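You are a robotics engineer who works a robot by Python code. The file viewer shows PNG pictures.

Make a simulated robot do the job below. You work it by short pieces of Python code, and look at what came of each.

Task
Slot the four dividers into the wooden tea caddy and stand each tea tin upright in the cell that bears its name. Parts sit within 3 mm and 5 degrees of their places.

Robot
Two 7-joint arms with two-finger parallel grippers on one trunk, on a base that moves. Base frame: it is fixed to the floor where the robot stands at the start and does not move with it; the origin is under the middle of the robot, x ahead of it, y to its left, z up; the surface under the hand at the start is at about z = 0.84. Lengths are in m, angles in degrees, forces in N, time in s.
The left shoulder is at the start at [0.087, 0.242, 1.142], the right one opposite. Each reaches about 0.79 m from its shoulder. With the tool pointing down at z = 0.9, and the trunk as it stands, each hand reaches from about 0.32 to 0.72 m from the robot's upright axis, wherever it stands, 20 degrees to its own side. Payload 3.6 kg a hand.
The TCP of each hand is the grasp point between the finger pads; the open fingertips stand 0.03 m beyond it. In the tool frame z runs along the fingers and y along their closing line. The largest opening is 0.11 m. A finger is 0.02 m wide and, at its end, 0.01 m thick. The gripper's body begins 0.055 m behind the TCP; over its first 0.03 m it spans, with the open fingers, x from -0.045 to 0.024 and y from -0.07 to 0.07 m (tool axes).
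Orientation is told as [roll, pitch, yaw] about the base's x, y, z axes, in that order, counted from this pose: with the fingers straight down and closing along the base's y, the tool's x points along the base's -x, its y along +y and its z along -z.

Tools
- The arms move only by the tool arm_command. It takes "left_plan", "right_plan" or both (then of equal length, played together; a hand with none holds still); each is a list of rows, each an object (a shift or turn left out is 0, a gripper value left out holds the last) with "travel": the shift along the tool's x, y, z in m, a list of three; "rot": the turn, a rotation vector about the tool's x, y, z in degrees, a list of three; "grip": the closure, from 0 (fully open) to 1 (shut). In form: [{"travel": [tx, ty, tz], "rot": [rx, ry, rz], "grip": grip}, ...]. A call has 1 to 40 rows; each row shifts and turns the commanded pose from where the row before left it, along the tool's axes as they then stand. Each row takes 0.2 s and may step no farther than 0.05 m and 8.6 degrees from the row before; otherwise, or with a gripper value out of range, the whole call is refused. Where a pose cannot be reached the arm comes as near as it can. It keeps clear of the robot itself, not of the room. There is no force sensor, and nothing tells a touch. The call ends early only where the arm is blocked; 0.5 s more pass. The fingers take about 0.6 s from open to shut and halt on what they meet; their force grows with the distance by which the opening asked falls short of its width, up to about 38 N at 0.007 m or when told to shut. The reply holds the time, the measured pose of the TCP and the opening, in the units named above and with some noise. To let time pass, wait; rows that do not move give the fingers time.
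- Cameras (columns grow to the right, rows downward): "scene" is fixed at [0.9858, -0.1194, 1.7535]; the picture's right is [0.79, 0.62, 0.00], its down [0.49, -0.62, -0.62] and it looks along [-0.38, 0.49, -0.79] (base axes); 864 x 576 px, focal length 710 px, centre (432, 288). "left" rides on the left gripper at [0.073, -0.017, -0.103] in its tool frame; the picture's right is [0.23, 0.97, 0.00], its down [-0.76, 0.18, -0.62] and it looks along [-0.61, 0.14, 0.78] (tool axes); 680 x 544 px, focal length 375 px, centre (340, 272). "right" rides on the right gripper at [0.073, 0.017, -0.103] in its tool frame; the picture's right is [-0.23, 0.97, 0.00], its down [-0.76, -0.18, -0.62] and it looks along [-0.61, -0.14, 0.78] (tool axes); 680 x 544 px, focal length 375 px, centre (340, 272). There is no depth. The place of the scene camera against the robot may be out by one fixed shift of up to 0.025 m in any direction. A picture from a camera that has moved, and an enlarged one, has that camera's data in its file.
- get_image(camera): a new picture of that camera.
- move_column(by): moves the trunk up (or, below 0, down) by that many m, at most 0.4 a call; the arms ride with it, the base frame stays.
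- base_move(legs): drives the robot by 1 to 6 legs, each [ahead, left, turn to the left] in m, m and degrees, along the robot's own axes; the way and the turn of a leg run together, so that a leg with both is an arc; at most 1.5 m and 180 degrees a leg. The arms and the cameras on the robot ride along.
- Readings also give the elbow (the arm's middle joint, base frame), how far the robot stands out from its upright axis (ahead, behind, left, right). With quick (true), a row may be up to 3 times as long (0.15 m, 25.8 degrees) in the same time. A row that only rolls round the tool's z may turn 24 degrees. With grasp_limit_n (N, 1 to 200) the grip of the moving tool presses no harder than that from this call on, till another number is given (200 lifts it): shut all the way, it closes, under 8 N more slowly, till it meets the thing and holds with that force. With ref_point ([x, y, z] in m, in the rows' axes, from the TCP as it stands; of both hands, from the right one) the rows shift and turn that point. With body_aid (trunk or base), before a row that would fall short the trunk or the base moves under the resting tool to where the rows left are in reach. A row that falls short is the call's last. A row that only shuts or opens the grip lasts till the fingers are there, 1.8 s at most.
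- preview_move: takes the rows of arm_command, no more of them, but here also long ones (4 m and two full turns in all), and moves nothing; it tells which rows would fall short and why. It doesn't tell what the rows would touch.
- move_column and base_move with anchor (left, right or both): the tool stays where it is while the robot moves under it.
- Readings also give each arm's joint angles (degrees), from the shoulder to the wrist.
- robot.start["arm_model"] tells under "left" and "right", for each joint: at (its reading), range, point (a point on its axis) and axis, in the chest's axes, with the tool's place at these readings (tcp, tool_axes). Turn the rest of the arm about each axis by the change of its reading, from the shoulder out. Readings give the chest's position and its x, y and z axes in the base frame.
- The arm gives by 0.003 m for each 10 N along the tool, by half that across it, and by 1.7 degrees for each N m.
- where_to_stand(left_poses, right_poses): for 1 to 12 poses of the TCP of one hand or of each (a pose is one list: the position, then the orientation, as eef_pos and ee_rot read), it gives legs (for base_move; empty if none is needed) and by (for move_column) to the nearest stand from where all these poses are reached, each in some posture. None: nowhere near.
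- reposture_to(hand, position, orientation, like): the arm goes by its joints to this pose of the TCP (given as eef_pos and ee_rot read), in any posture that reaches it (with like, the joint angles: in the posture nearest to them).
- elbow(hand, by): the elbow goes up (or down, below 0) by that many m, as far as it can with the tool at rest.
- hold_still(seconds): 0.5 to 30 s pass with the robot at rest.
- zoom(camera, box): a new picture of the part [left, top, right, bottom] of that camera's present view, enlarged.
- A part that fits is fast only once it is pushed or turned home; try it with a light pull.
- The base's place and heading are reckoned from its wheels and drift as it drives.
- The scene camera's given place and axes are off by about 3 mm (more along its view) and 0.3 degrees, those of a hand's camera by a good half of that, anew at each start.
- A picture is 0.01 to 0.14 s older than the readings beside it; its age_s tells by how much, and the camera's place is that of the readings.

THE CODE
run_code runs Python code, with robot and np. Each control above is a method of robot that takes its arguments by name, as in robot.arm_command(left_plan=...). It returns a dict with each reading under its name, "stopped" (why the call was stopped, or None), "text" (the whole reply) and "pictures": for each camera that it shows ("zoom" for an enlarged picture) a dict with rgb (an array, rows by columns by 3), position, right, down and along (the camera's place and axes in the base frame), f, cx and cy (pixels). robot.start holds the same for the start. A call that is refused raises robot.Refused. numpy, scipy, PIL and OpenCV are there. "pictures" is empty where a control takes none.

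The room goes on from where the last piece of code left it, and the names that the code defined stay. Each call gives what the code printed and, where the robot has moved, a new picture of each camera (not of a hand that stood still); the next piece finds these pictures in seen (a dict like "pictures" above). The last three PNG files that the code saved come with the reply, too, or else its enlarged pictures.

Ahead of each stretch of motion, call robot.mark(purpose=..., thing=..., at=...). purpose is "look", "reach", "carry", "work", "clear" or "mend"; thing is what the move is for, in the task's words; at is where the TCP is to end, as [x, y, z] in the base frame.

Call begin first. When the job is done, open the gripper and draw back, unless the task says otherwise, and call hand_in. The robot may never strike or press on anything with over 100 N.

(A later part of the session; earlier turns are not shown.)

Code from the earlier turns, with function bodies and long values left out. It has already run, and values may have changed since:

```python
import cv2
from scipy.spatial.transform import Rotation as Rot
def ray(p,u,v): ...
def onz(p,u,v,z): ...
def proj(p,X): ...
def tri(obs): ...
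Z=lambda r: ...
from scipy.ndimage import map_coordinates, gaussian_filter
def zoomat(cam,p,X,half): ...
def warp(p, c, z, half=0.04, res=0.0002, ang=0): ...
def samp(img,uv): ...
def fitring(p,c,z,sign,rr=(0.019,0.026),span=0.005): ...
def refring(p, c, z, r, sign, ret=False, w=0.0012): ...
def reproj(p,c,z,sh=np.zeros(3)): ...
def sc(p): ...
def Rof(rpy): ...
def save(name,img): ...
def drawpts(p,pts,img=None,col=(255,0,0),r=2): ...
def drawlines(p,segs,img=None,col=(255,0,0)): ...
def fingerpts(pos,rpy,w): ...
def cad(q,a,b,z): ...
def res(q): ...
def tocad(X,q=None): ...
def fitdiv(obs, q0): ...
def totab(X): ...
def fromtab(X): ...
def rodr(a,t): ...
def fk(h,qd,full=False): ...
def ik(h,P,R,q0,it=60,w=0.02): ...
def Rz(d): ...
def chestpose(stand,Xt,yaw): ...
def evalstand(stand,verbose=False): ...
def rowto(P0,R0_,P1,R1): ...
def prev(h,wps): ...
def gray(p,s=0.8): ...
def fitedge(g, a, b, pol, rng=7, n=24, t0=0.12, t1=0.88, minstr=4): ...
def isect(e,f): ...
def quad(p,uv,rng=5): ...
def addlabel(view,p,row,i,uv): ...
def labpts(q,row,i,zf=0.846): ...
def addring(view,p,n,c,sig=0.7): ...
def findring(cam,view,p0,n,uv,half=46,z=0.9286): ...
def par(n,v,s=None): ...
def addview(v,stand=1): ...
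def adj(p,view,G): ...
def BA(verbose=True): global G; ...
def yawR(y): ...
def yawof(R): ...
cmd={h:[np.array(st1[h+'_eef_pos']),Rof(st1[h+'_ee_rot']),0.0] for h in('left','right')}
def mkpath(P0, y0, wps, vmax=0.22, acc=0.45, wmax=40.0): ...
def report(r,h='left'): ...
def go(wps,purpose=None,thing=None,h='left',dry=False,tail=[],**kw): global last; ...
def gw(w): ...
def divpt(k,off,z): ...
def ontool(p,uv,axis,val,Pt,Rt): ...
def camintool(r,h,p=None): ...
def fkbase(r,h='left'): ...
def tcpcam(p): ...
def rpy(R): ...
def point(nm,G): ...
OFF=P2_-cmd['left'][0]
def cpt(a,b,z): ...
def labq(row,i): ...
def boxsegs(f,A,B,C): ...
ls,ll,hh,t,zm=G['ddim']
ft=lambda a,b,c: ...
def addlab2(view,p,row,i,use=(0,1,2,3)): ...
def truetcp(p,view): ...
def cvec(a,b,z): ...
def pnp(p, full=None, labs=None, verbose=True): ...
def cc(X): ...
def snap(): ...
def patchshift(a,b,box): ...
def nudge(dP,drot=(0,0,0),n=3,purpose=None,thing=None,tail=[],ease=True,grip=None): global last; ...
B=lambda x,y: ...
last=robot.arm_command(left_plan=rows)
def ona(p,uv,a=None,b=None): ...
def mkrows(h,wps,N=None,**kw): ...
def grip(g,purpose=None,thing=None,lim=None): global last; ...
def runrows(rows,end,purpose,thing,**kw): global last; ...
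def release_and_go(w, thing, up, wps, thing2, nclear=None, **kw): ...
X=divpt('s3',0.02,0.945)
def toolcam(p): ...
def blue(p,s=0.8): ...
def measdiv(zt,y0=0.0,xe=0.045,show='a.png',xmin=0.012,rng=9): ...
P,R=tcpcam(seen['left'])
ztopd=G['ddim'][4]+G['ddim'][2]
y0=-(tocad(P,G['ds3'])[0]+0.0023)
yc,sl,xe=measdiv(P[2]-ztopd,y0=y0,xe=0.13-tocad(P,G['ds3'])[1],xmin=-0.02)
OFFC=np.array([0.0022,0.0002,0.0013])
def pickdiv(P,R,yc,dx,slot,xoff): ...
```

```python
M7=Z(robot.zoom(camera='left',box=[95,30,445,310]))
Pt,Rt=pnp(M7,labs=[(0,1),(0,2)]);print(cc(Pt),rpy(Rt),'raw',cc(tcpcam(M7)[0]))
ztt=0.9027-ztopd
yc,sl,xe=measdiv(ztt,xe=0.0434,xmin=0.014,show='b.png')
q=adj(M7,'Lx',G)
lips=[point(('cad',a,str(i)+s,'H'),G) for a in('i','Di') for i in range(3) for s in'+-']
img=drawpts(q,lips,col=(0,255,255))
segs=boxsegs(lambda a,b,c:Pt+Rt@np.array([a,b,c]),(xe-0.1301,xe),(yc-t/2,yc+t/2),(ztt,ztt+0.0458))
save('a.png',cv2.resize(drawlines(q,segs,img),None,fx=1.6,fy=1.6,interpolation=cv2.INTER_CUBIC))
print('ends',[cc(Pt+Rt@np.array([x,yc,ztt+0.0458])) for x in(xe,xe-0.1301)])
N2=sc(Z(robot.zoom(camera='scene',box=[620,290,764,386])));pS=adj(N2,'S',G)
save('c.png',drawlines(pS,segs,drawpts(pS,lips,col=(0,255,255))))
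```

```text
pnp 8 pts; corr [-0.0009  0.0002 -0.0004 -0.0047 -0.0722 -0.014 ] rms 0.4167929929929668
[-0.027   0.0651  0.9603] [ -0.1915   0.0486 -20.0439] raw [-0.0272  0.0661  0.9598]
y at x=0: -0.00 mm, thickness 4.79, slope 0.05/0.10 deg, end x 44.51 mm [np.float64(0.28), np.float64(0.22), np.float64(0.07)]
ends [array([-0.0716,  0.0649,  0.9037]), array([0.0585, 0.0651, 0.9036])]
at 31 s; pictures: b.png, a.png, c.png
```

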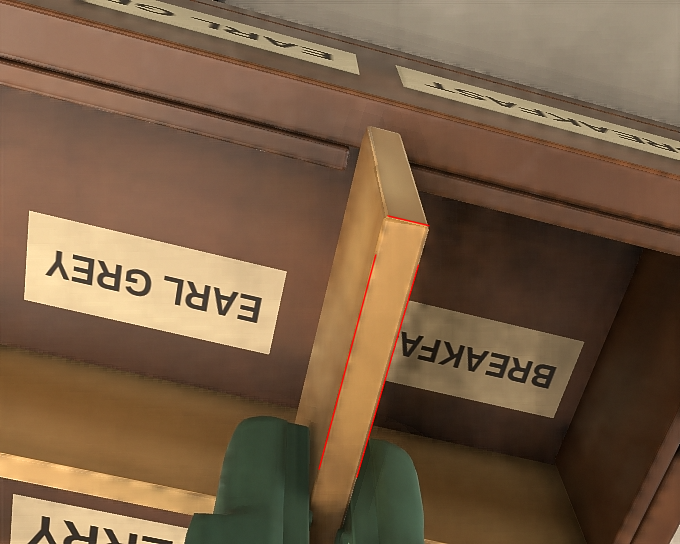

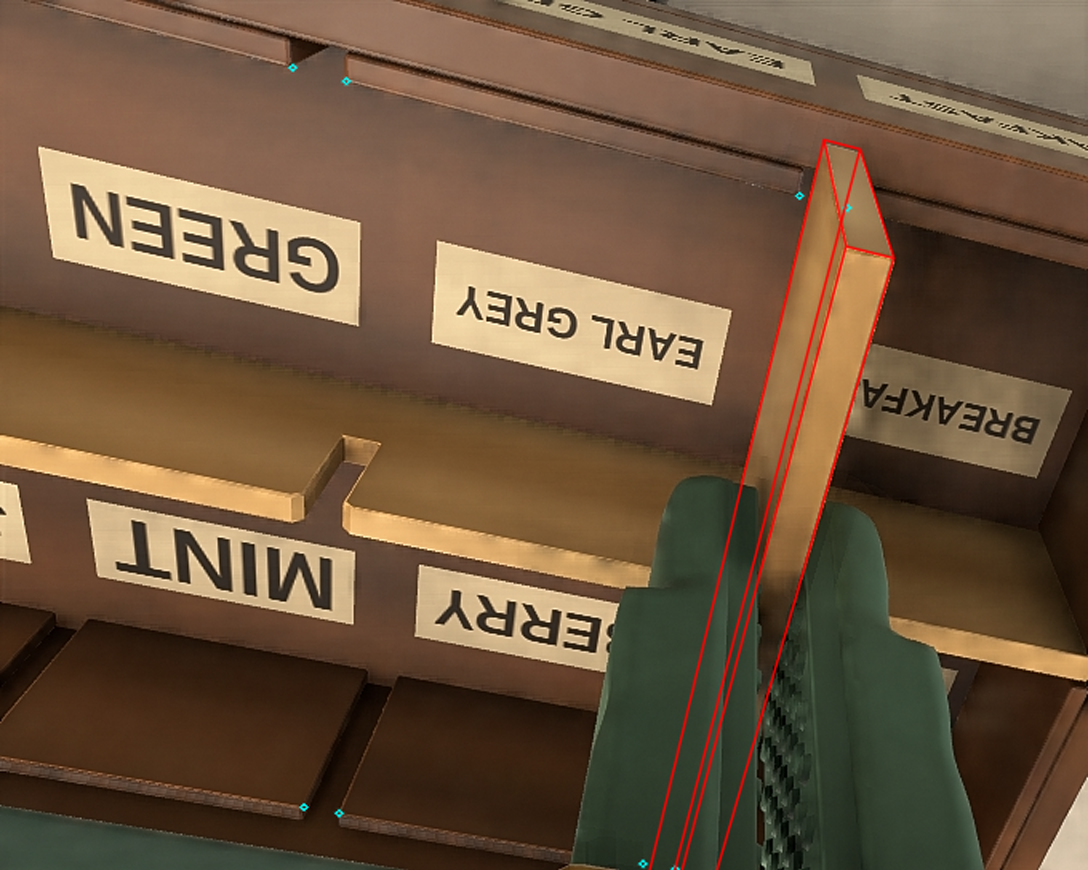

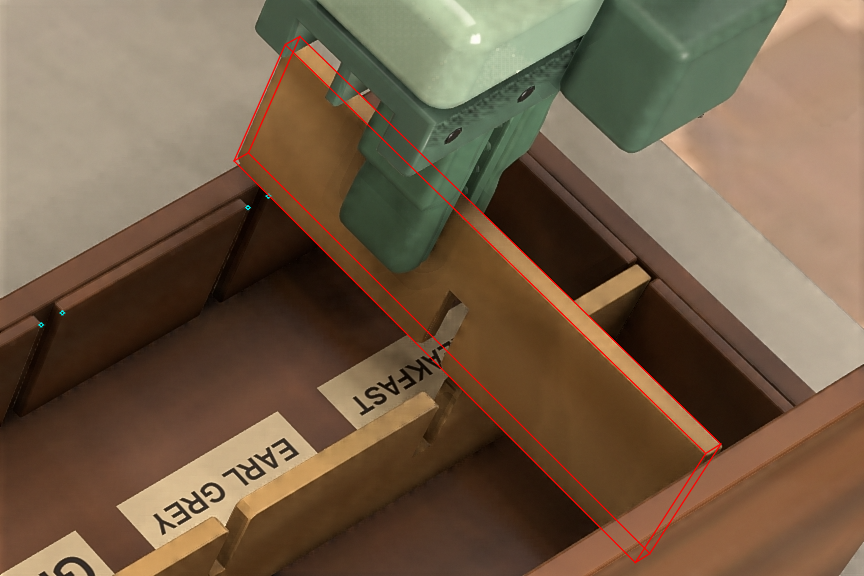

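```python
r=nudge(cvec(0.0062,0.0001,-0.006),(0,0,-0.05),3,'carry','short divider')
def checkshort(labs,xe,yc,ztt,box=[95,30,445,310],sbox=[620,290,764,386],pics=True):
    M7=Z(robot.zoom(camera='left',box=box))
    Pt,Rt=pnp(M7,labs=labs);print('tcp',cc(Pt),rpy(Rt),'raw',cc(tcpcam(M7)[0]))
    ends=[cc(Pt+Rt@np.array([x,yc,ztt+0.0458])) for x in(xe,xe-0.1301)];print('ends',ends)
    if pics:
        segs=boxsegs(lambda a,b,c:Pt+Rt@np.array([a,b,c]),(xe-0.1301,xe),(yc-t/2,yc+t/2),(ztt,ztt+0.0458))
        N2=sc(Z(robot.zoom(camera='scene',box=sbox)));pS=adj(N2,'S',G)
        save('c.png',drawlines(pS,segs,drawpts(pS,lips,col=(0,255,255))))
        save('a.png',Z(robot.zoom(camera='left',box=[320,55,410,127]))['rgb'])
    return Pt,Rt,ends
Pt,Rt,ends=checkshort([(0,1),(0,2)],0.0443,0,ztt)
```

```text
left t 32.1 stopped None pos [0.9195 0.5354 0.9551] err mm [0.  0.9 1.9] rot [0.0, 0.0, -20.1] err [0.   0.   0.08] w 0.0041 q [116.2, 60.3, -115.5, 65.4, 132.5, -99.1, 57.4] chest [0.2151, 0.5068, 1.1463] base [0.1665, 0.5534, -44.4]
pnp 8 pts; corr [ 0.0002  0.0001 -0.0003  0.0009 -0.0097  0.0035] rms 0.21110570113310023
tcp [-0.0205  0.0657  0.9549] [ -0.1098   0.1266 -20.0771] raw [-0.0203  0.0656  0.9545]
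ends [array([-0.0649,  0.0655,  0.8983]), array([0.0652, 0.0656, 0.8981])]
at 32 s; pictures: scene, left, c.png, a.png
```

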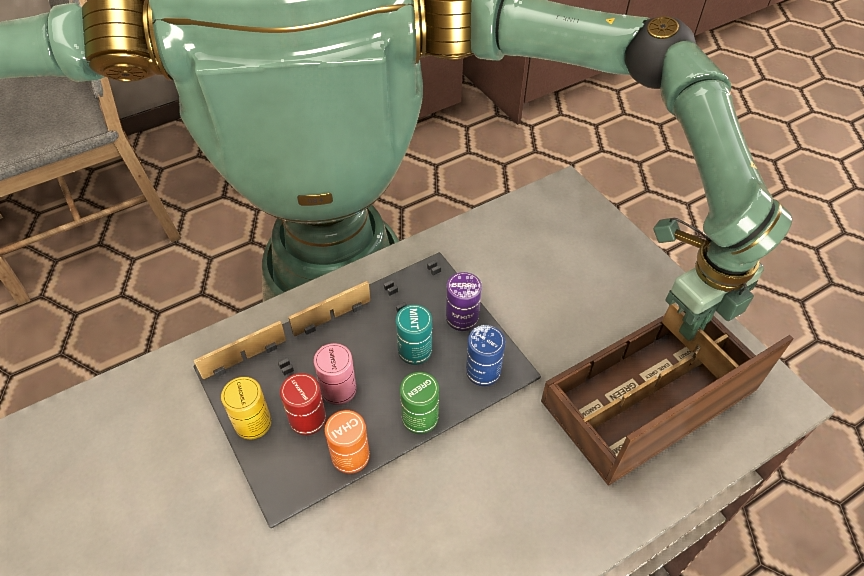

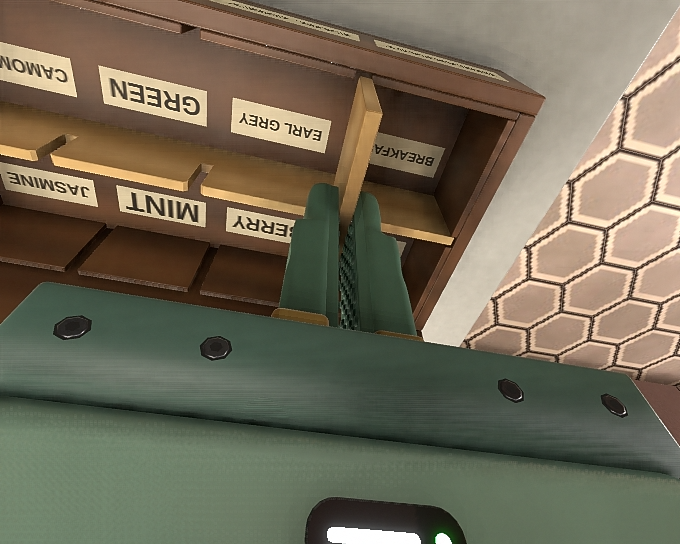

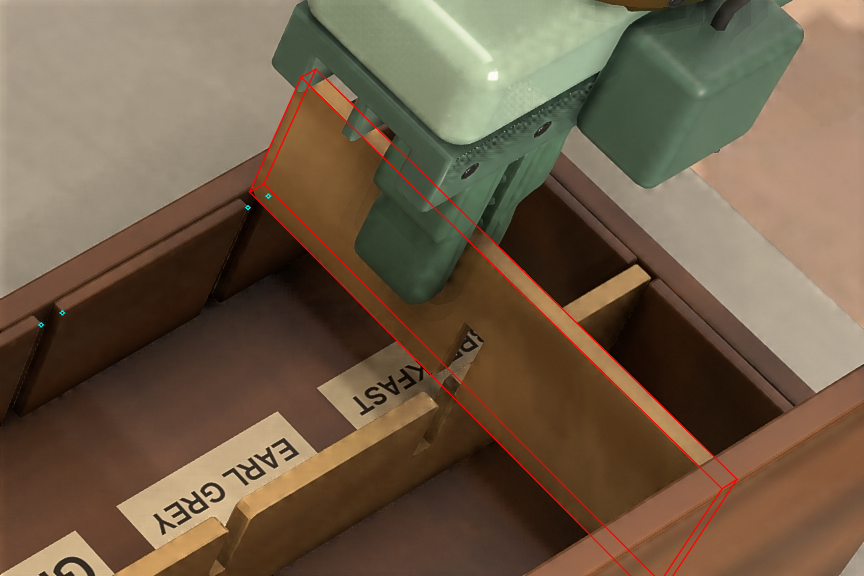

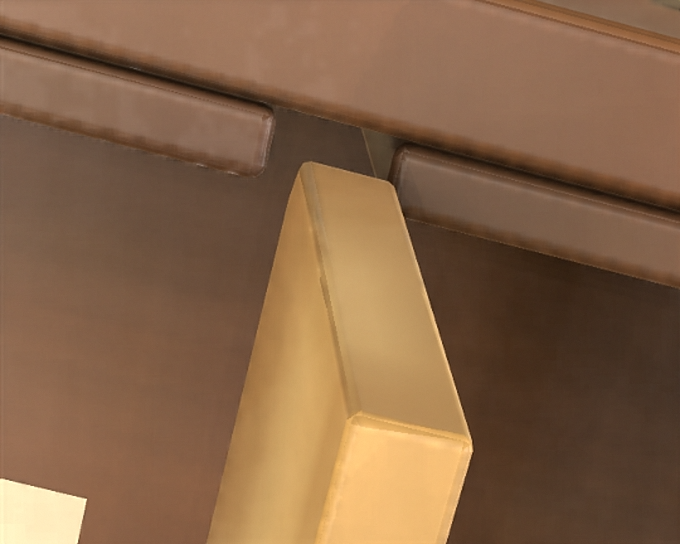

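```python
def steps(ds,purpose,thing):
    global last
    P,R,g=cmd['left'];rows=[];Pp=P
    for d in ds:
        P1=P+cvec(*d);rows.append(rowto(Pp,R,P1,R));Pp=P1
    runrows(rows,[Pp,R,g],purpose,thing)
def state(labs,box=[95,30,445,310]):
    M=Z(robot.zoom(camera='left',box=box));Pt,Rt=pnp(M,labs=labs,verbose=False);return Pt,Rt,snap()
def insert_short(da,db,labs,Pt,Rt,ztt,box=[95,30,445,310]):
    p0=snap();zend=G['cdim'][9]+ztt+0.0458
    steps([(da,db,-0.0005),(da,db,-0.003),(da,db,-0.007),(da,db,-0.010)],'work','short divider')
    P1,R1,p1=state(labs,box);ps=patchshift(p0,p1,(358,96,388,140));dr=np.degrees(Rot.from_matrix(R1@Rt.T).as_rotvec())
    print(cc(P1),'dz',P1[2]-Pt[2],'drot',dr,ps)
    if abs(P1[2]-Pt[2]+0.010)<0.0009 and np.abs(dr[:2]).max()<0.3:
        h=P1[2]-zend+0.0005
        steps([(0,0,-h*f) for f in(0.12,0.32,0.54,0.74,0.89,0.97,1)],'work','short divider')
        p2=snap();P2,R2=tcpcam(p2);print(cc(P2),'target z',zend,rpy(R2),patchshift(p0,p2,(358,96,388,140)))
insert_short(0,-0.00045,[(0,1),(0,2)],Pt,Rt,ztt)
N2=sc(Z(robot.zoom(camera='scene',box=[620,290,764,386])))
```

```text
left t 33.2 stopped None pos [0.9188 0.5349 0.9452] err mm [-0.5  0.8  2. ] rot [-0.1, 0.2, -20.0] err [-0.03  0.22  0.18] w 0.0041 q [115.6, 59.9, -117.4, 65.3, 132.2, -96.2, 56.1] chest [0.2142, 0.5073, 1.1472] base [0.1665, 0.5534, -44.4]
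[-0.0204  0.065   0.944 ] dz -0.010863858539628235 drot [-0.0864  0.0165  0.0059] ((-0.15747753522682295, 0.28805965112827536), 0.9176355633912263)
left t 35.0 stopped None pos [0.9176 0.5355 0.9068] err mm [-1.7  1.4  2.2] rot [-0.1, -0.1, -20.1] err [-0.13 -0.06  0.08] w 0.0041 q [110.2, 59.5, -116.6, 64.5, 129.3, -90.1, 53.3] chest [0.214, 0.5074, 1.1472] base [0.1665, 0.5534, -44.4]
[-0.0217  0.0665  0.9046] target z 0.9058775446761439 [ -0.1812   0.0043 -20.1759] ((0.160621181995511, -0.19681982641021634), 0.6494070074293349)
at 35 s; pictures: scene, left, 148_zoom.png, 152_zoom.png
```

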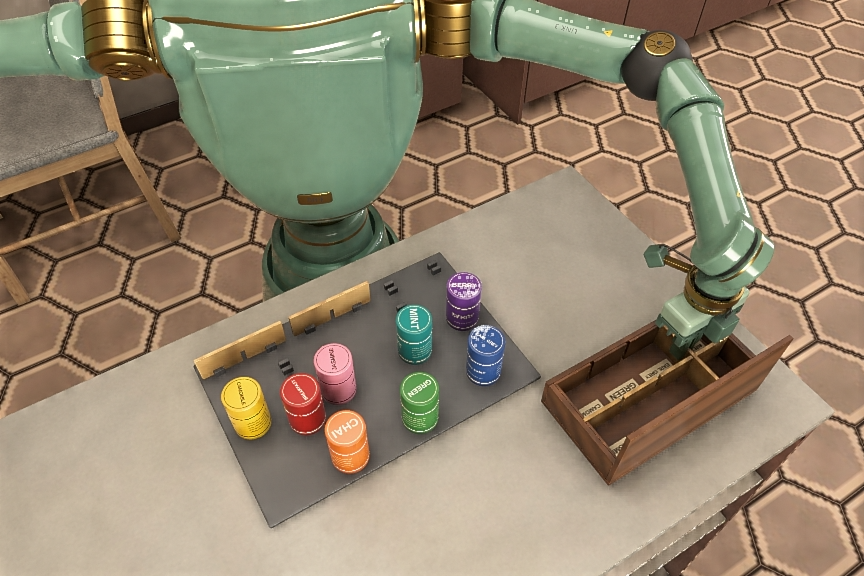

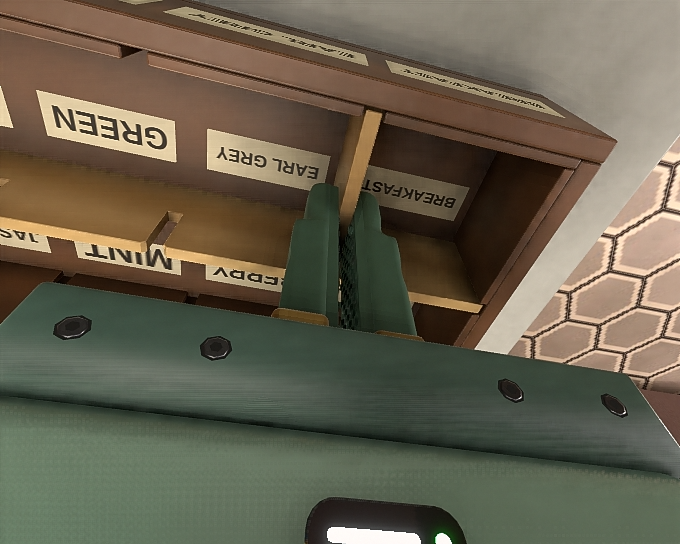

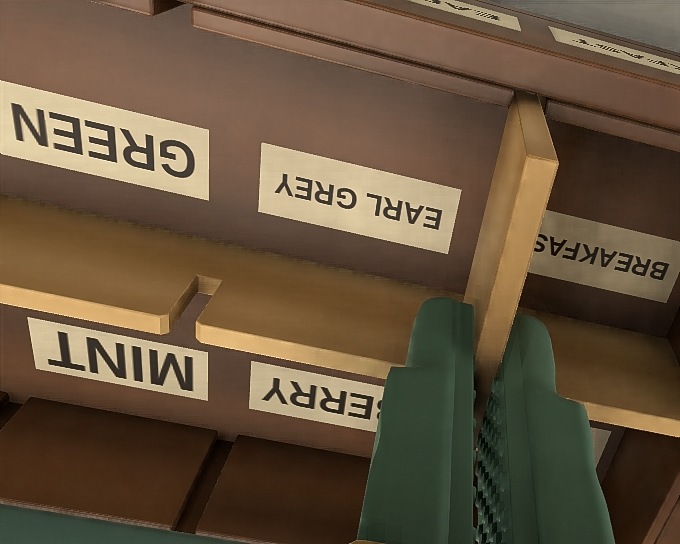

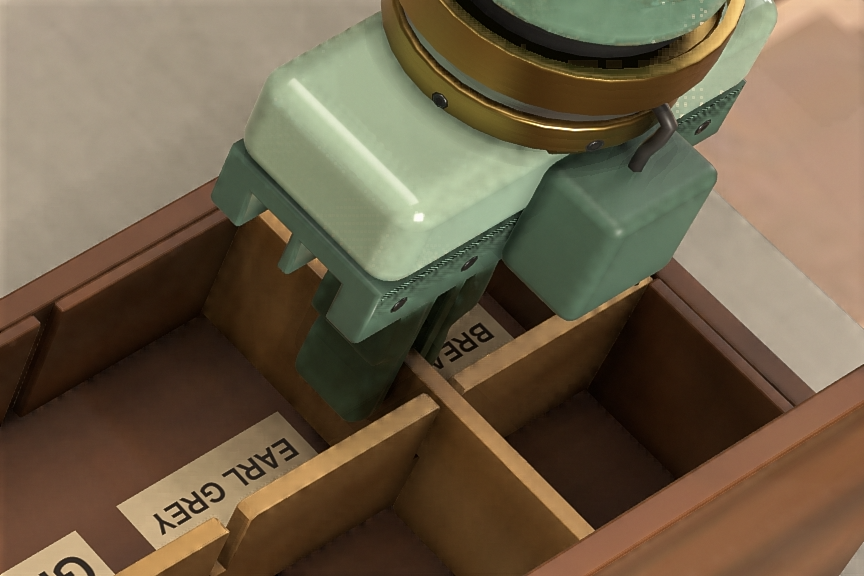

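```python
OFFM=np.array([0.0,0.0012,0.0015])
X=divpt('s2',0.021,0.945)
ok=release_and_go(0.02,'short divider',0.985,[dict(p=[X[0],X[1],0.985],yaw=G['ds2'][2]-90,r=0.035),dict(p=X-OFFM,v=0.12)],'short divider')
pp=snap();P,R=tcpcam(pp);print(P,rpy(R),tocad(P,G['ds2']),'off',P-cmd['left'][0])
yc,sl,xe=measdiv(P[2]-ztopd,y0=-(tocad(P,G['ds2'])[0]+0.0023),xe=0.13-tocad(P,G['ds2'])[1],xmin=-0.02)
```

```text
left t 35.6 stopped None pos [0.9179 0.5352 0.9063] err mm [-1.4  1.1  1.7] rot [-0.1, -0.1, -20.1] err [-0.13 -0.06  0.08] w 0.0198 q [110.1, 59.5, -116.6, 64.4, 129.3, -90.1, 53.3] chest [0.2142, 0.5073, 1.1472] base [0.1665, 0.5534, -44.4]
left t 39.4 stopped None pos [0.4772 0.3024 0.9446] err mm [-2.9  1.9  1.1] rot [-0.2, 0.0, -110.5] err [ 0.07  0.19 -0.23] w 0.0198 q [112.3, 19.9, -104.1, 114.9, 123.0, -91.0, 53.9] chest [0.2145, 0.5076, 1.1493] base [0.1665, 0.5534, -44.4]
[0.4807 0.302  0.9459] [  -0.1299   -0.0234 -110.4709] [-0.0019  0.0866  0.9459] off [0.0005 0.0015 0.0024]
y at x=0: 0.55 mm, thickness 4.72, slope -0.43/-0.55 deg, end x 44.34 mm [np.float64(0.06), np.float64(0.25), np.float64(0.2)]
at 39 s; pictures: scene, left, a.png
```

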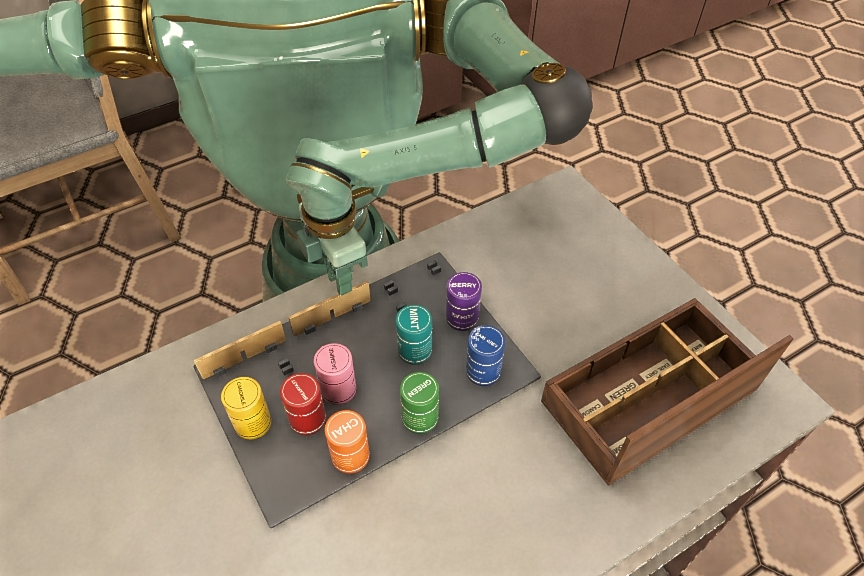

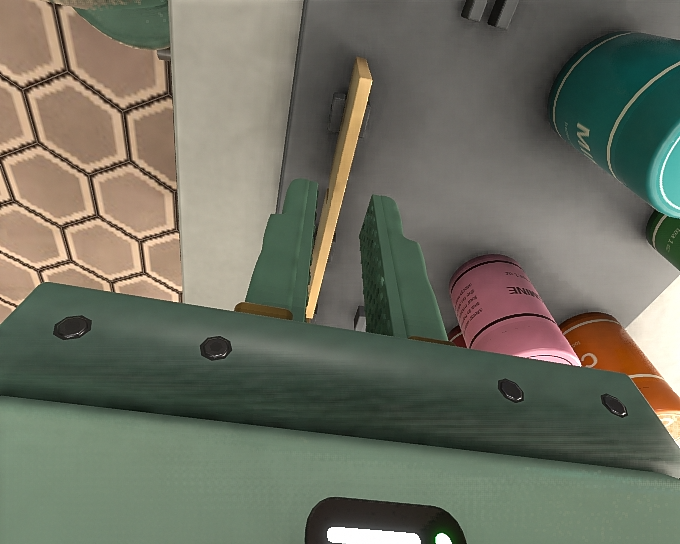

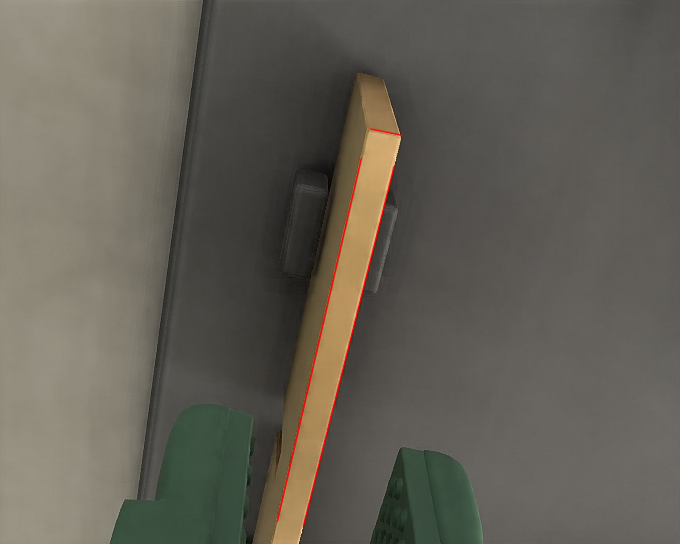

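```python
def pickdiv(P,R,yc,slot,xe):
    tgt=cmd['left'][0]+R@np.array([0,yc,0]);tgt[2]+=0.903-P[2]
    go([dict(p=tgt,v=0.08)],'reach','short divider',tail=[dict(grip=1.0)])
    pg=snap();zg=tcpcam(pg)[0][2];print('grasp tcp',tcpcam(pg)[0])
    if not 0.002<last['left_gripper_width']<0.006:return
    zt=0.5*(zg+0.903)-ztopd
    y_,s_,xe=measdiv(zt,xe=xe,xmin=0.014,show='b.png')
    Q=cmd['left'][0];X=cpt(xe-0.065-0.0008,slot*G['cdim'][7],0.8953+0.004+zt+0.0458)-OFFC
    go([dict(p=Q+[0,0,0.025],v=0.08,r=0.005),dict(p=[Q[0],Q[1],1.008],r=0.025,yaw=yawof(cmd['left'][1])),dict(p=np.r_[X[:2],1.008]+cvec(-0.005,0,0),yaw=G['cad'][2]-0.05,r=0.03),dict(p=X+cvec(0,0,0.012),v=0.09,r=0.005),dict(p=X,v=0.05)],'carry','short divider')
    return zt,xe
ztt,xe=pickdiv(P,R,yc,0,xe)
yc,sl,xe=measdiv(ztt,xe=xe,xmin=0.014,show='b.png')
Pt,Rt,ends=checkshort([(0,0),(0,1)],xe,0,ztt,sbox=[585,310,729,406])
```

```text
left t 41.1 stopped None pos [0.4797 0.3028 0.902 ] err mm [-1.   2.5  1.4] rot [-0.2, 0.0, -110.5] err [ 0.07  0.19 -0.23] w 0.0036 q [106.8, 19.4, -106.7, 114.0, 115.5, -88.3, 53.7] chest [0.2145, 0.5076, 1.1493] base [0.1665, 0.5534, -44.4]
grasp tcp [0.4805 0.3023 0.9016]
y at x=0: 0.18 mm, thickness 4.69, slope -0.01/0.04 deg, end x 43.58 mm [np.float64(0.08), np.float64(0.4), np.float64(0.06)]
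left t 45.6 stopped None pos [0.8961 0.477  0.9564] err mm [0.8 3.2 2.2] rot [-0.2, 0.0, -20.4] err [-0.19  0.07 -0.22] w 0.0036 q [115.2, 53.9, -115.9, 67.1, 132.9, -96.5, 63.6] chest [0.2147, 0.5076, 1.1493] base [0.1665, 0.5534, -44.4]
y at x=0: 0.10 mm, thickness 4.86, slope -0.02/-0.03 deg, end x 43.59 mm [np.float64(0.1), np.float64(0.18), np.float64(0.2)]
pnp 8 pts; corr [-0.      0.     -0.0004  0.0099 -0.0115 -0.0041] rms 0.22485448177652365
tcp [-0.0223  0.0007  0.9548] [ -0.2489  -0.012  -20.418 ] raw [-0.0221  0.0008  0.9545]
ends [array([-0.0659,  0.0007,  0.8986]), array([0.0642, 0.0001, 0.8986])]
at 46 s; pictures: scene, left, b.png, c.png, a.png
```

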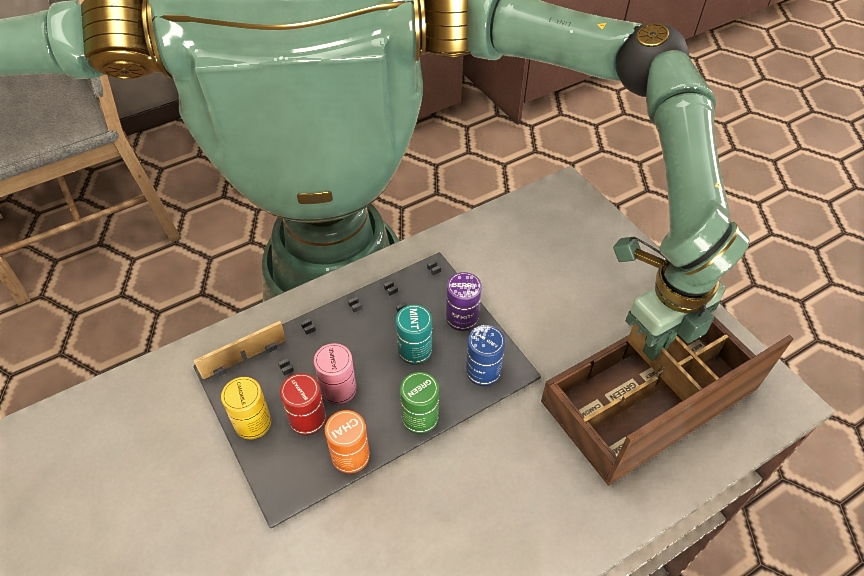

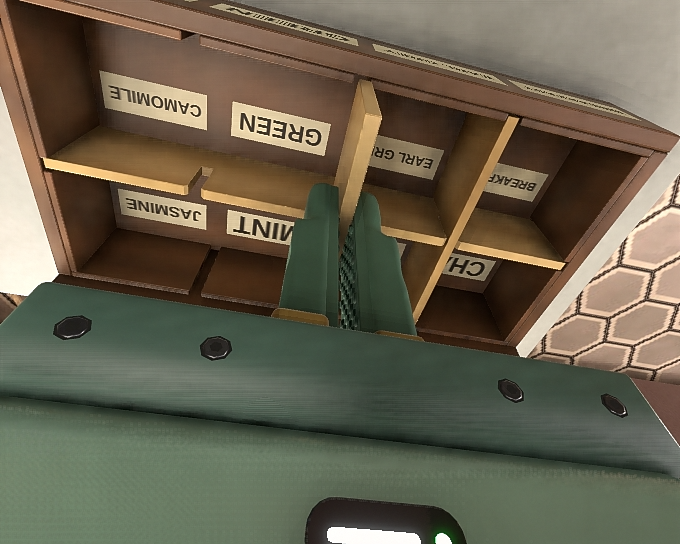

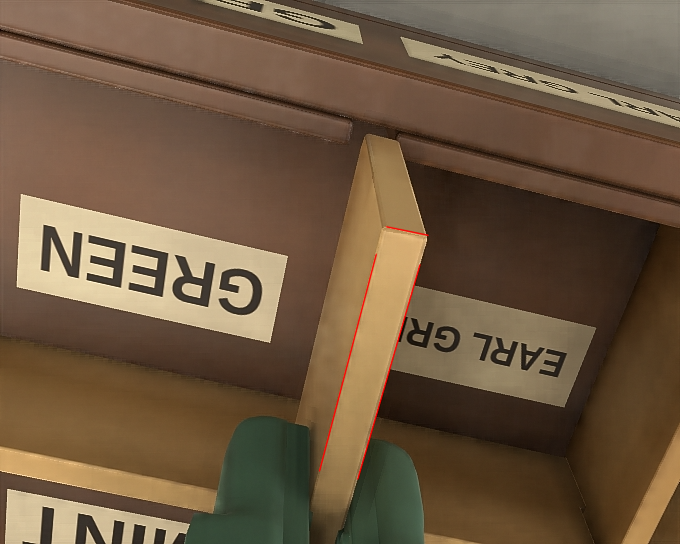

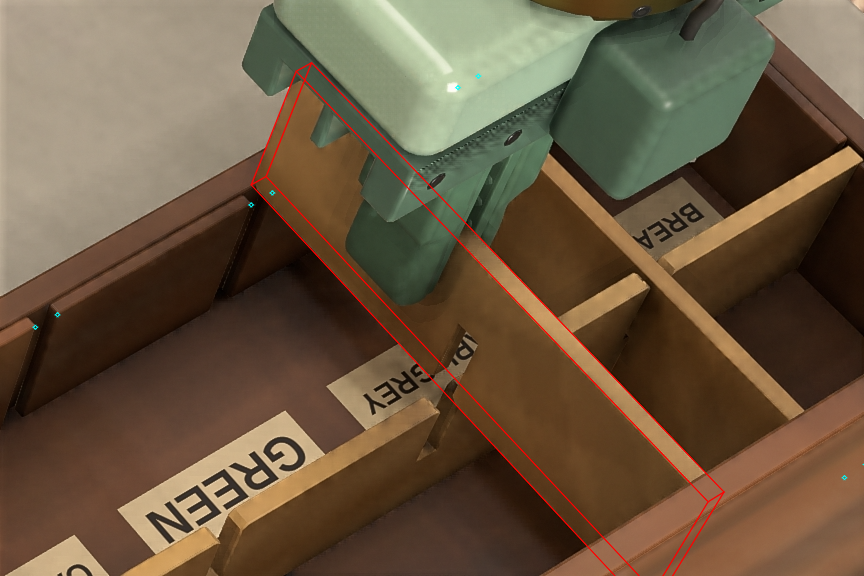

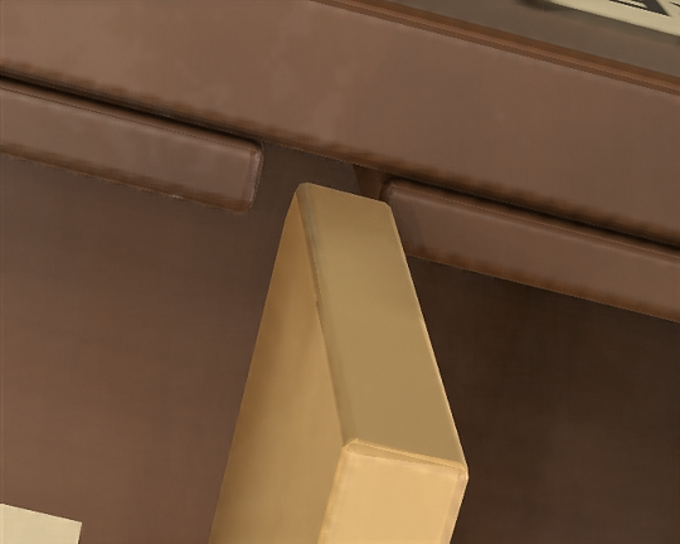

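```python
def steps(ds,purpose,thing,dyaw=0):
    global last
    P,R,g=cmd['left'];rows=[];Pp=P;Rp=R;R1=Rz(dyaw)@R
    for d in ds:
        P1=P+cvec(*d);rows.append(rowto(Pp,Rp,P1,R1));Pp=P1;Rp=R1
    runrows(rows,[Pp,R1,g],purpose,thing)
def insert_short(da,db,dyaw,labs,Pt,Rt,ztt,box=[95,30,445,310]):
    p0=snap();zend=G['cdim'][9]+ztt+0.0458
    steps([(da,db,-0.0003),(da,db,-0.002),(da,db,-0.006),(da,db,-0.010)],'work','short divider',dyaw)
    P1,R1,p1=state(labs,box);ps=patchshift(p0,p1,(358,96,388,140));dr=np.degrees(Rot.from_matrix(R1@Rt.T).as_rotvec())
    print(cc(P1),'dz',P1[2]-Pt[2],'drot',dr,ps)
    if abs(P1[2]-Pt[2]+0.0103)<0.0011 and np.abs(dr[:2]).max()<0.3:
        h=P1[2]-zend+0.0005
        steps([(0,0,-h*f) for f in(0.12,0.32,0.54,0.74,0.89,0.97,1)],'work','short divider')
        p2=snap();P2,R2=tcpcam(p2);print(cc(P2),'target z',zend,rpy(R2),patchshift(p0,p2,(358,96,388,140)))
insert_short(0.0007,-0.00065,0.25,[(0,0),(0,1)],Pt,Rt,ztt)
N2=sc(Z(robot.zoom(camera='scene',box=[585,310,729,406])))
```

```text
left t 46.6 stopped None pos [0.8944 0.4737 0.9537] err mm [-1.3  0.7  9.5] rot [-0.3, 0.0, -19.9] err [-0.28  0.1   0.03] w 0.0036 q [114.4, 53.4, -115.6, 66.4, 132.8, -96.0, 63.6] chest [0.2134, 0.5082, 1.1501] base [0.1666, 0.5534, -44.4]
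[-0.0218 -0.0011  0.952 ] dz -0.00277815963645478 drot [-0.0056  0.0459  0.4731] ((-0.013648741116977448, 0.39106749697905485), 1.0198998756761903)
at 47 s; pictures: scene, left, 173_zoom.png, 175_zoom.png
```

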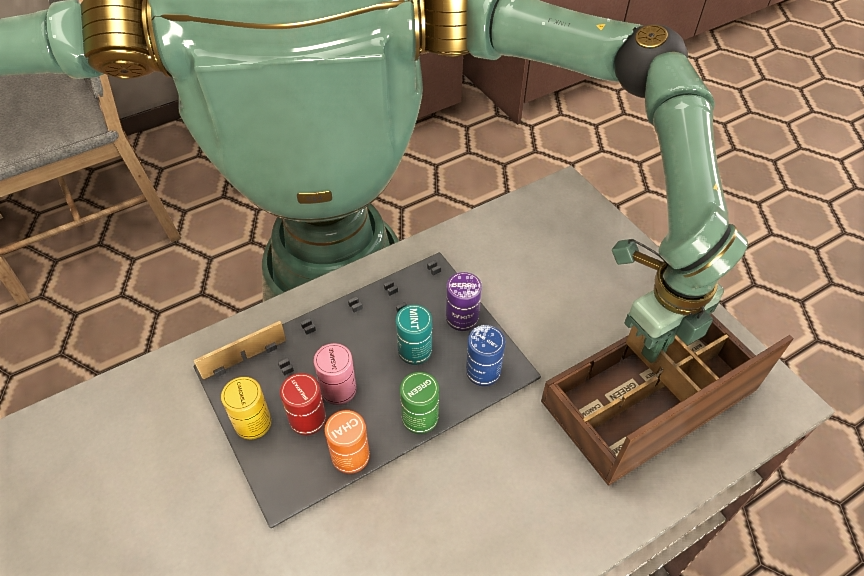

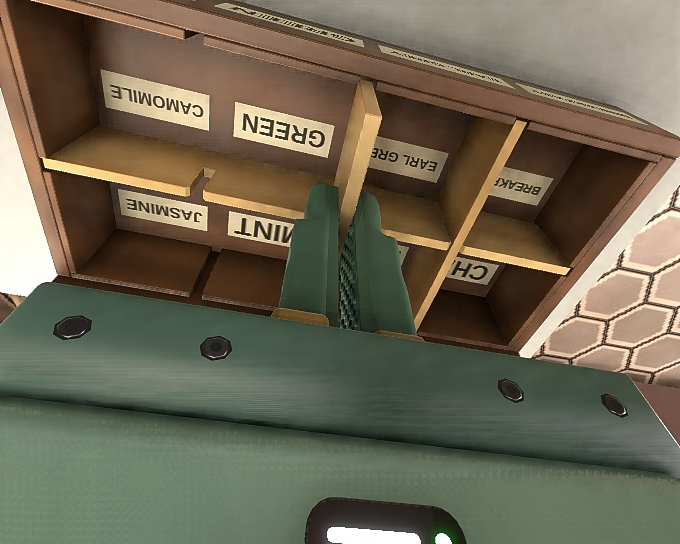

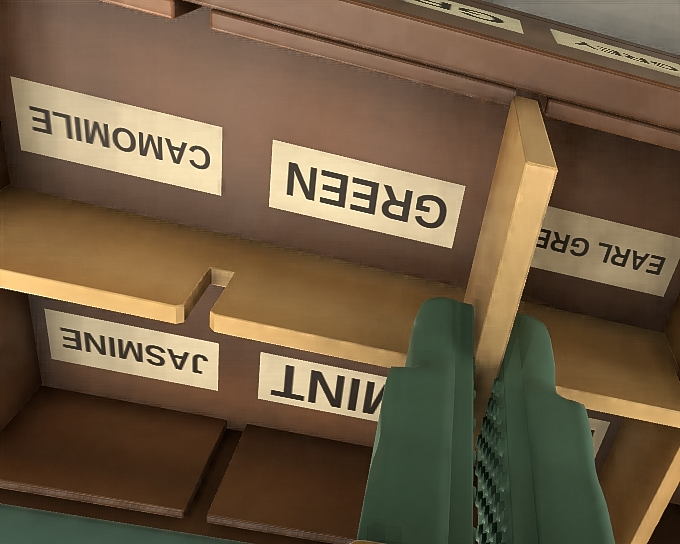

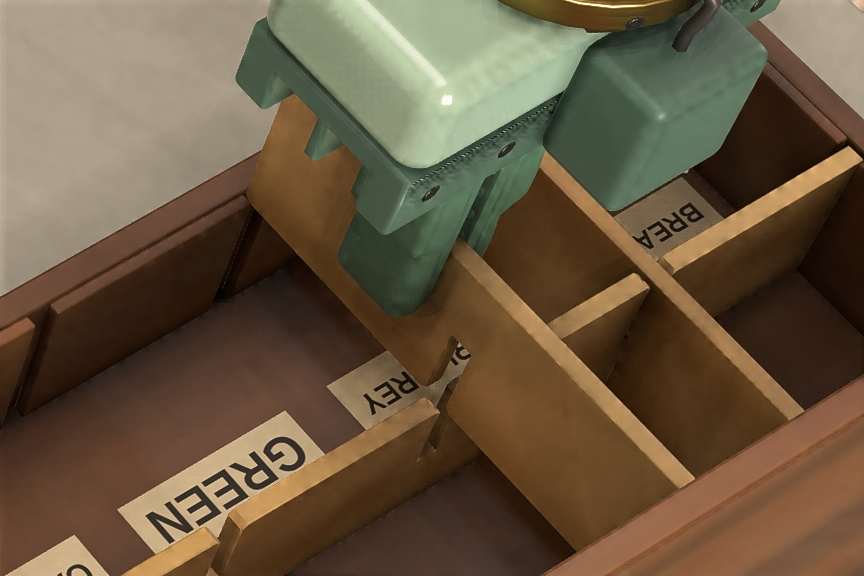

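```python
steps([(0,0,0.004),(0,0.0003,0.0062),(0,0.0008,0.0062),(0,0.0012,0.0062)],'mend','short divider')
P1,R1,p1=state([(0,0),(0,1)]);print(cc(P1),rpy(R1),[cc(P1+R1@np.array([x,0,ztt+0.0458])) for x in(xe,xe-0.1301)])
save('a.png',Z(robot.zoom(camera='left',box=[320,55,410,127]))['rgb'])
```

```text
left t 47.6 stopped None pos [0.8957 0.4746 0.9518] err mm [-0.4  0.5  1.4] rot [-0.2, 0.0, -19.9] err [-0.19  0.07  0.03] w 0.0036 q [114.5, 53.7, -115.7, 66.8, 132.6, -96.1, 63.9] chest [0.2135, 0.5077, 1.1506] base [0.1665, 0.5534, -44.4]
[-0.022   0.0001  0.9513] [ -0.2661   0.0033 -19.8986] [array([-0.0656, -0.0003,  0.8951]), array([0.0645, 0.0002, 0.895 ])]
at 48 s; pictures: scene, a.png
```

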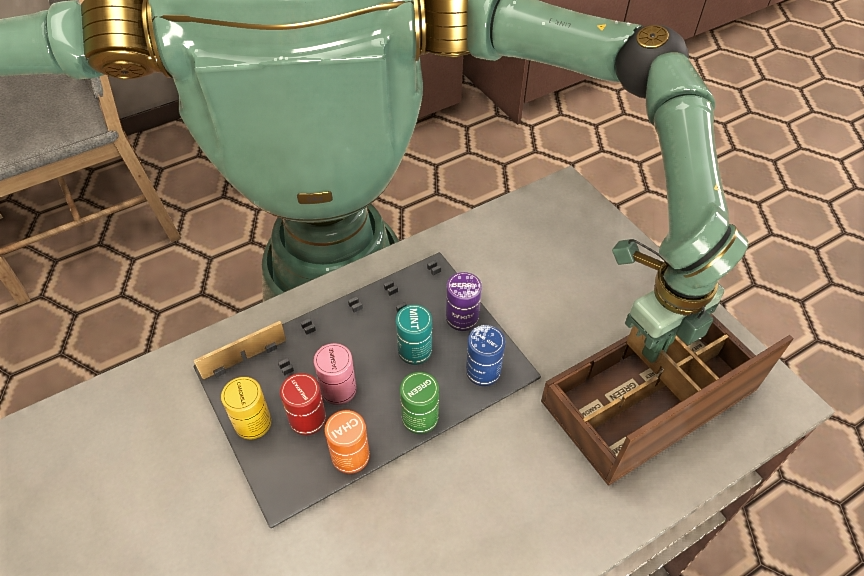

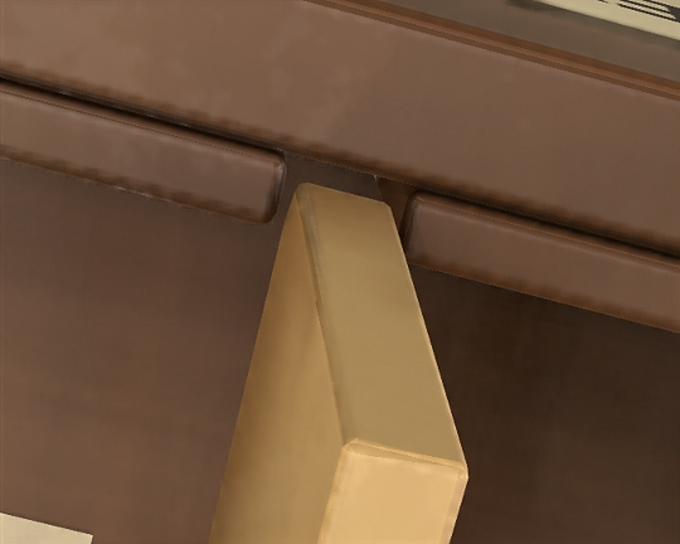

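```python
def insert2(ds,labs,Pt,Rt,ztt,dyaw=0,box=[95,30,445,310]):
    p0=snap();zend=G['cdim'][9]+ztt+0.0458
    steps(ds,'work','short divider',dyaw)
    P1,R1,p1=state(labs,box);ps=patchshift(p0,p1,(358,96,388,140));dr=np.degrees(Rot.from_matrix(R1@Rt.T).as_rotvec())
    print(cc(P1),'dz',P1[2]-Pt[2],'drot',dr,ps)
    if abs(P1[2]-Pt[2]-ds[-1][2]+0.0003)<0.0011 and np.abs(dr[:2]).max()<0.3:
        h=P1[2]-zend+0.0005
        steps([(0,0,-h*f) for f in(0.12,0.32,0.54,0.74,0.89,0.97,1)],'work','short divider')
        p2=snap();P2,R2=tcpcam(p2);print(cc(P2),'target z',zend,rpy(R2),patchshift(p0,p2,(358,96,388,140)))
insert2([(0.0002,0,-0.002),(0.0003,0,-0.006)],[(0,0),(0,1)],P1,R1,ztt)
N2=sc(Z(robot.zoom(camera='scene',box=[585,310,729,406])))
```

```text
left t 48.3 stopped None pos [0.8951 0.4744 0.946 ] err mm [-1.3  0.4  1.6] rot [-0.2, -0.1, -20.0] err [-0.22 -0.03 -0.07] w 0.0036 q [115.3, 53.5, -118.1, 66.8, 133.1, -94.2, 62.6] chest [0.2141, 0.5076, 1.1481] base [0.1665, 0.5534, -44.4]
[-0.0213  0.0008  0.9454] dz -0.005821050161998742 drot [-0.0585  0.0338 -0.1674] ((-0.08296109182087008, 0.5239529207111282), 0.9721231623049136)
left t 50.1 stopped None pos [0.8952 0.4757 0.9049] err mm [-1.2  1.7  0.9] rot [-0.2, -0.1, -20.0] err [-0.22 -0.03 -0.07] w 0.0036 q [109.9, 53.0, -117.2, 65.9, 129.7, -88.5, 60.3] chest [0.2141, 0.5076, 1.1482] base [0.1665, 0.5534, -44.4]
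[-0.0223  0.0008  0.9049] target z 0.9054853652996281 [ -0.2241  -0.0555 -20.0856] ((0.297707675237886, 0.588453913098963), 0.6659676890903049)
at 50 s; pictures: scene, left, 184_zoom.png, 188_zoom.png
```

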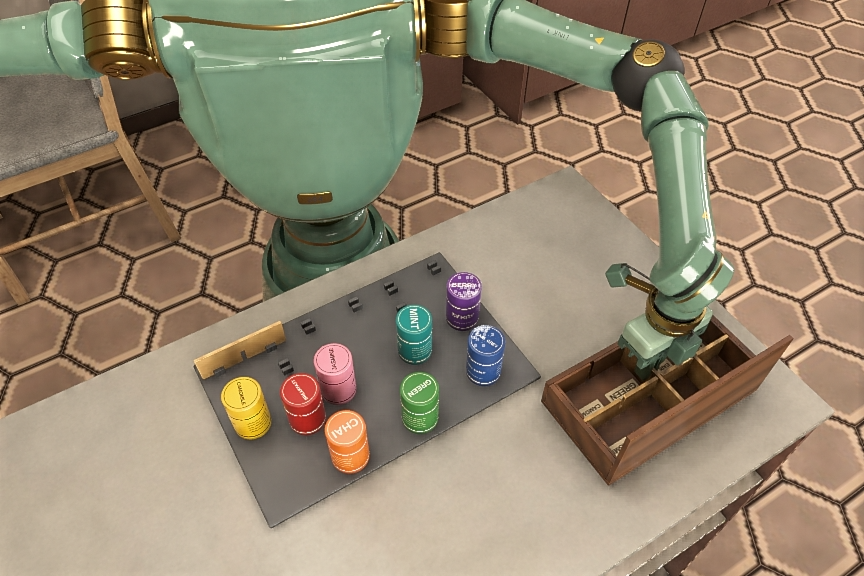

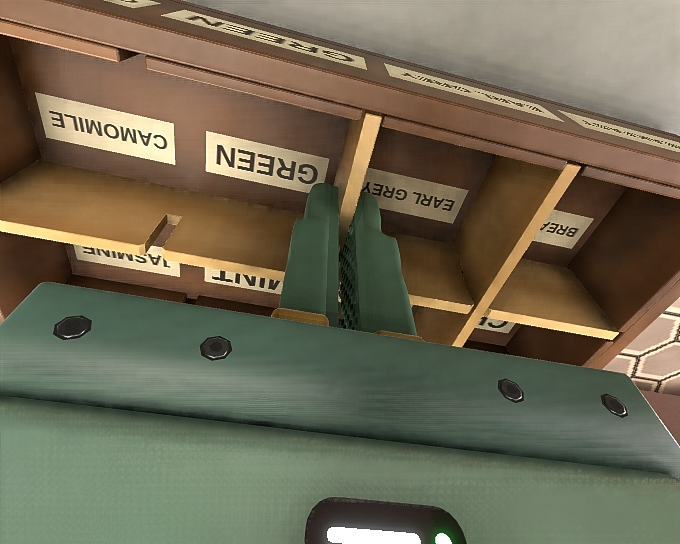

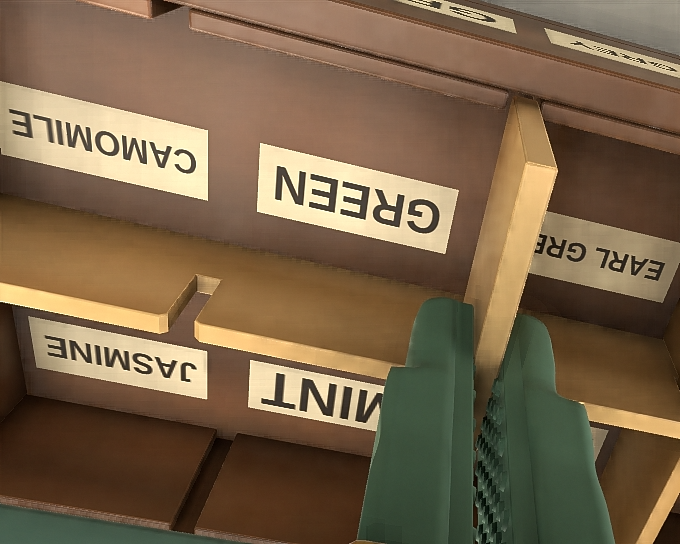

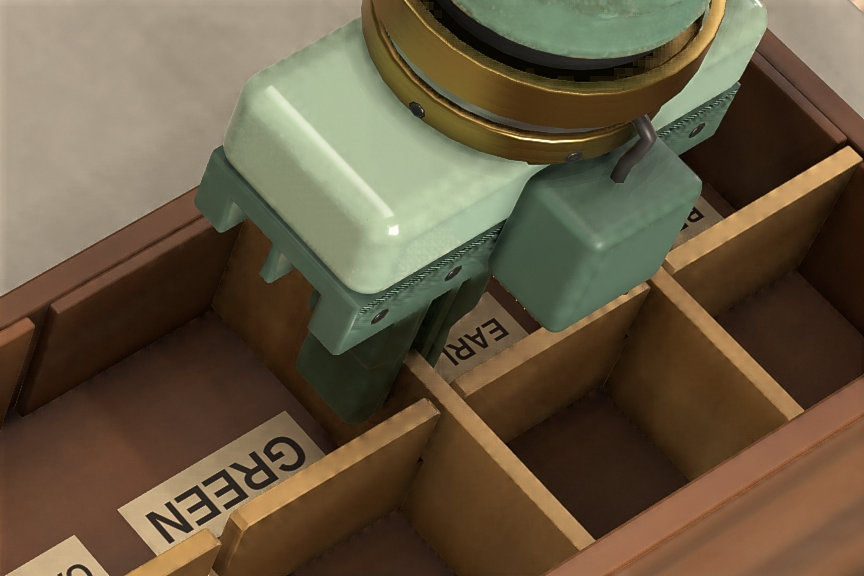

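```python
X=divpt('s1',0.021,0.945)
ok=release_and_go(0.02,'short divider',0.985,[dict(p=[X[0],X[1],0.985],yaw=G['ds1'][2]-90,r=0.035),dict(p=X-OFFM,v=0.12)],'short divider')
pp=snap();P,R=tcpcam(pp);print(P,rpy(R),tocad(P,G['ds1']),'off',P-cmd['left'][0])
yc,sl,xe=measdiv(P[2]-ztopd,y0=-(tocad(P,G['ds1'])[0]+0.0023),xe=0.13-tocad(P,G['ds1'])[1],xmin=-0.02)
```

```text
left t 50.8 stopped None pos [0.8952 0.476  0.9049] err mm [-1.2  2.   0.9] rot [-0.2, -0.1, -20.0] err [-0.22 -0.03 -0.07] w 0.0199 q [109.9, 53.0, -117.2, 65.9, 129.7, -88.5, 60.2] chest [0.2141, 0.5076, 1.1482] base [0.1665, 0.5534, -44.4]
left t 55.0 stopped None pos [0.4288 0.1671 0.9449] err mm [-2.   1.3  1.4] rot [0.0, -0.3, -110.5] err [-0.28  0.1  -0.08] w 0.0199 q [108.7, -4.6, -101.4, 79.9, 128.8, -95.2, 45.6] chest [0.2137, 0.5074, 1.1476] base [0.1665, 0.5534, -44.4]
[0.4306 0.1679 0.944 ] [   0.0173   -0.1099 -110.61  ] [-0.0029  0.0868  0.944 ] off [-0.0003  0.0021  0.0005]
y at x=0: 0.39 mm, thickness 4.71, slope -0.34/-0.58 deg, end x 44.55 mm [np.float64(0.02), np.float64(0.35), np.float64(0.14)]
at 55 s; pictures: scene, left, a.png
```

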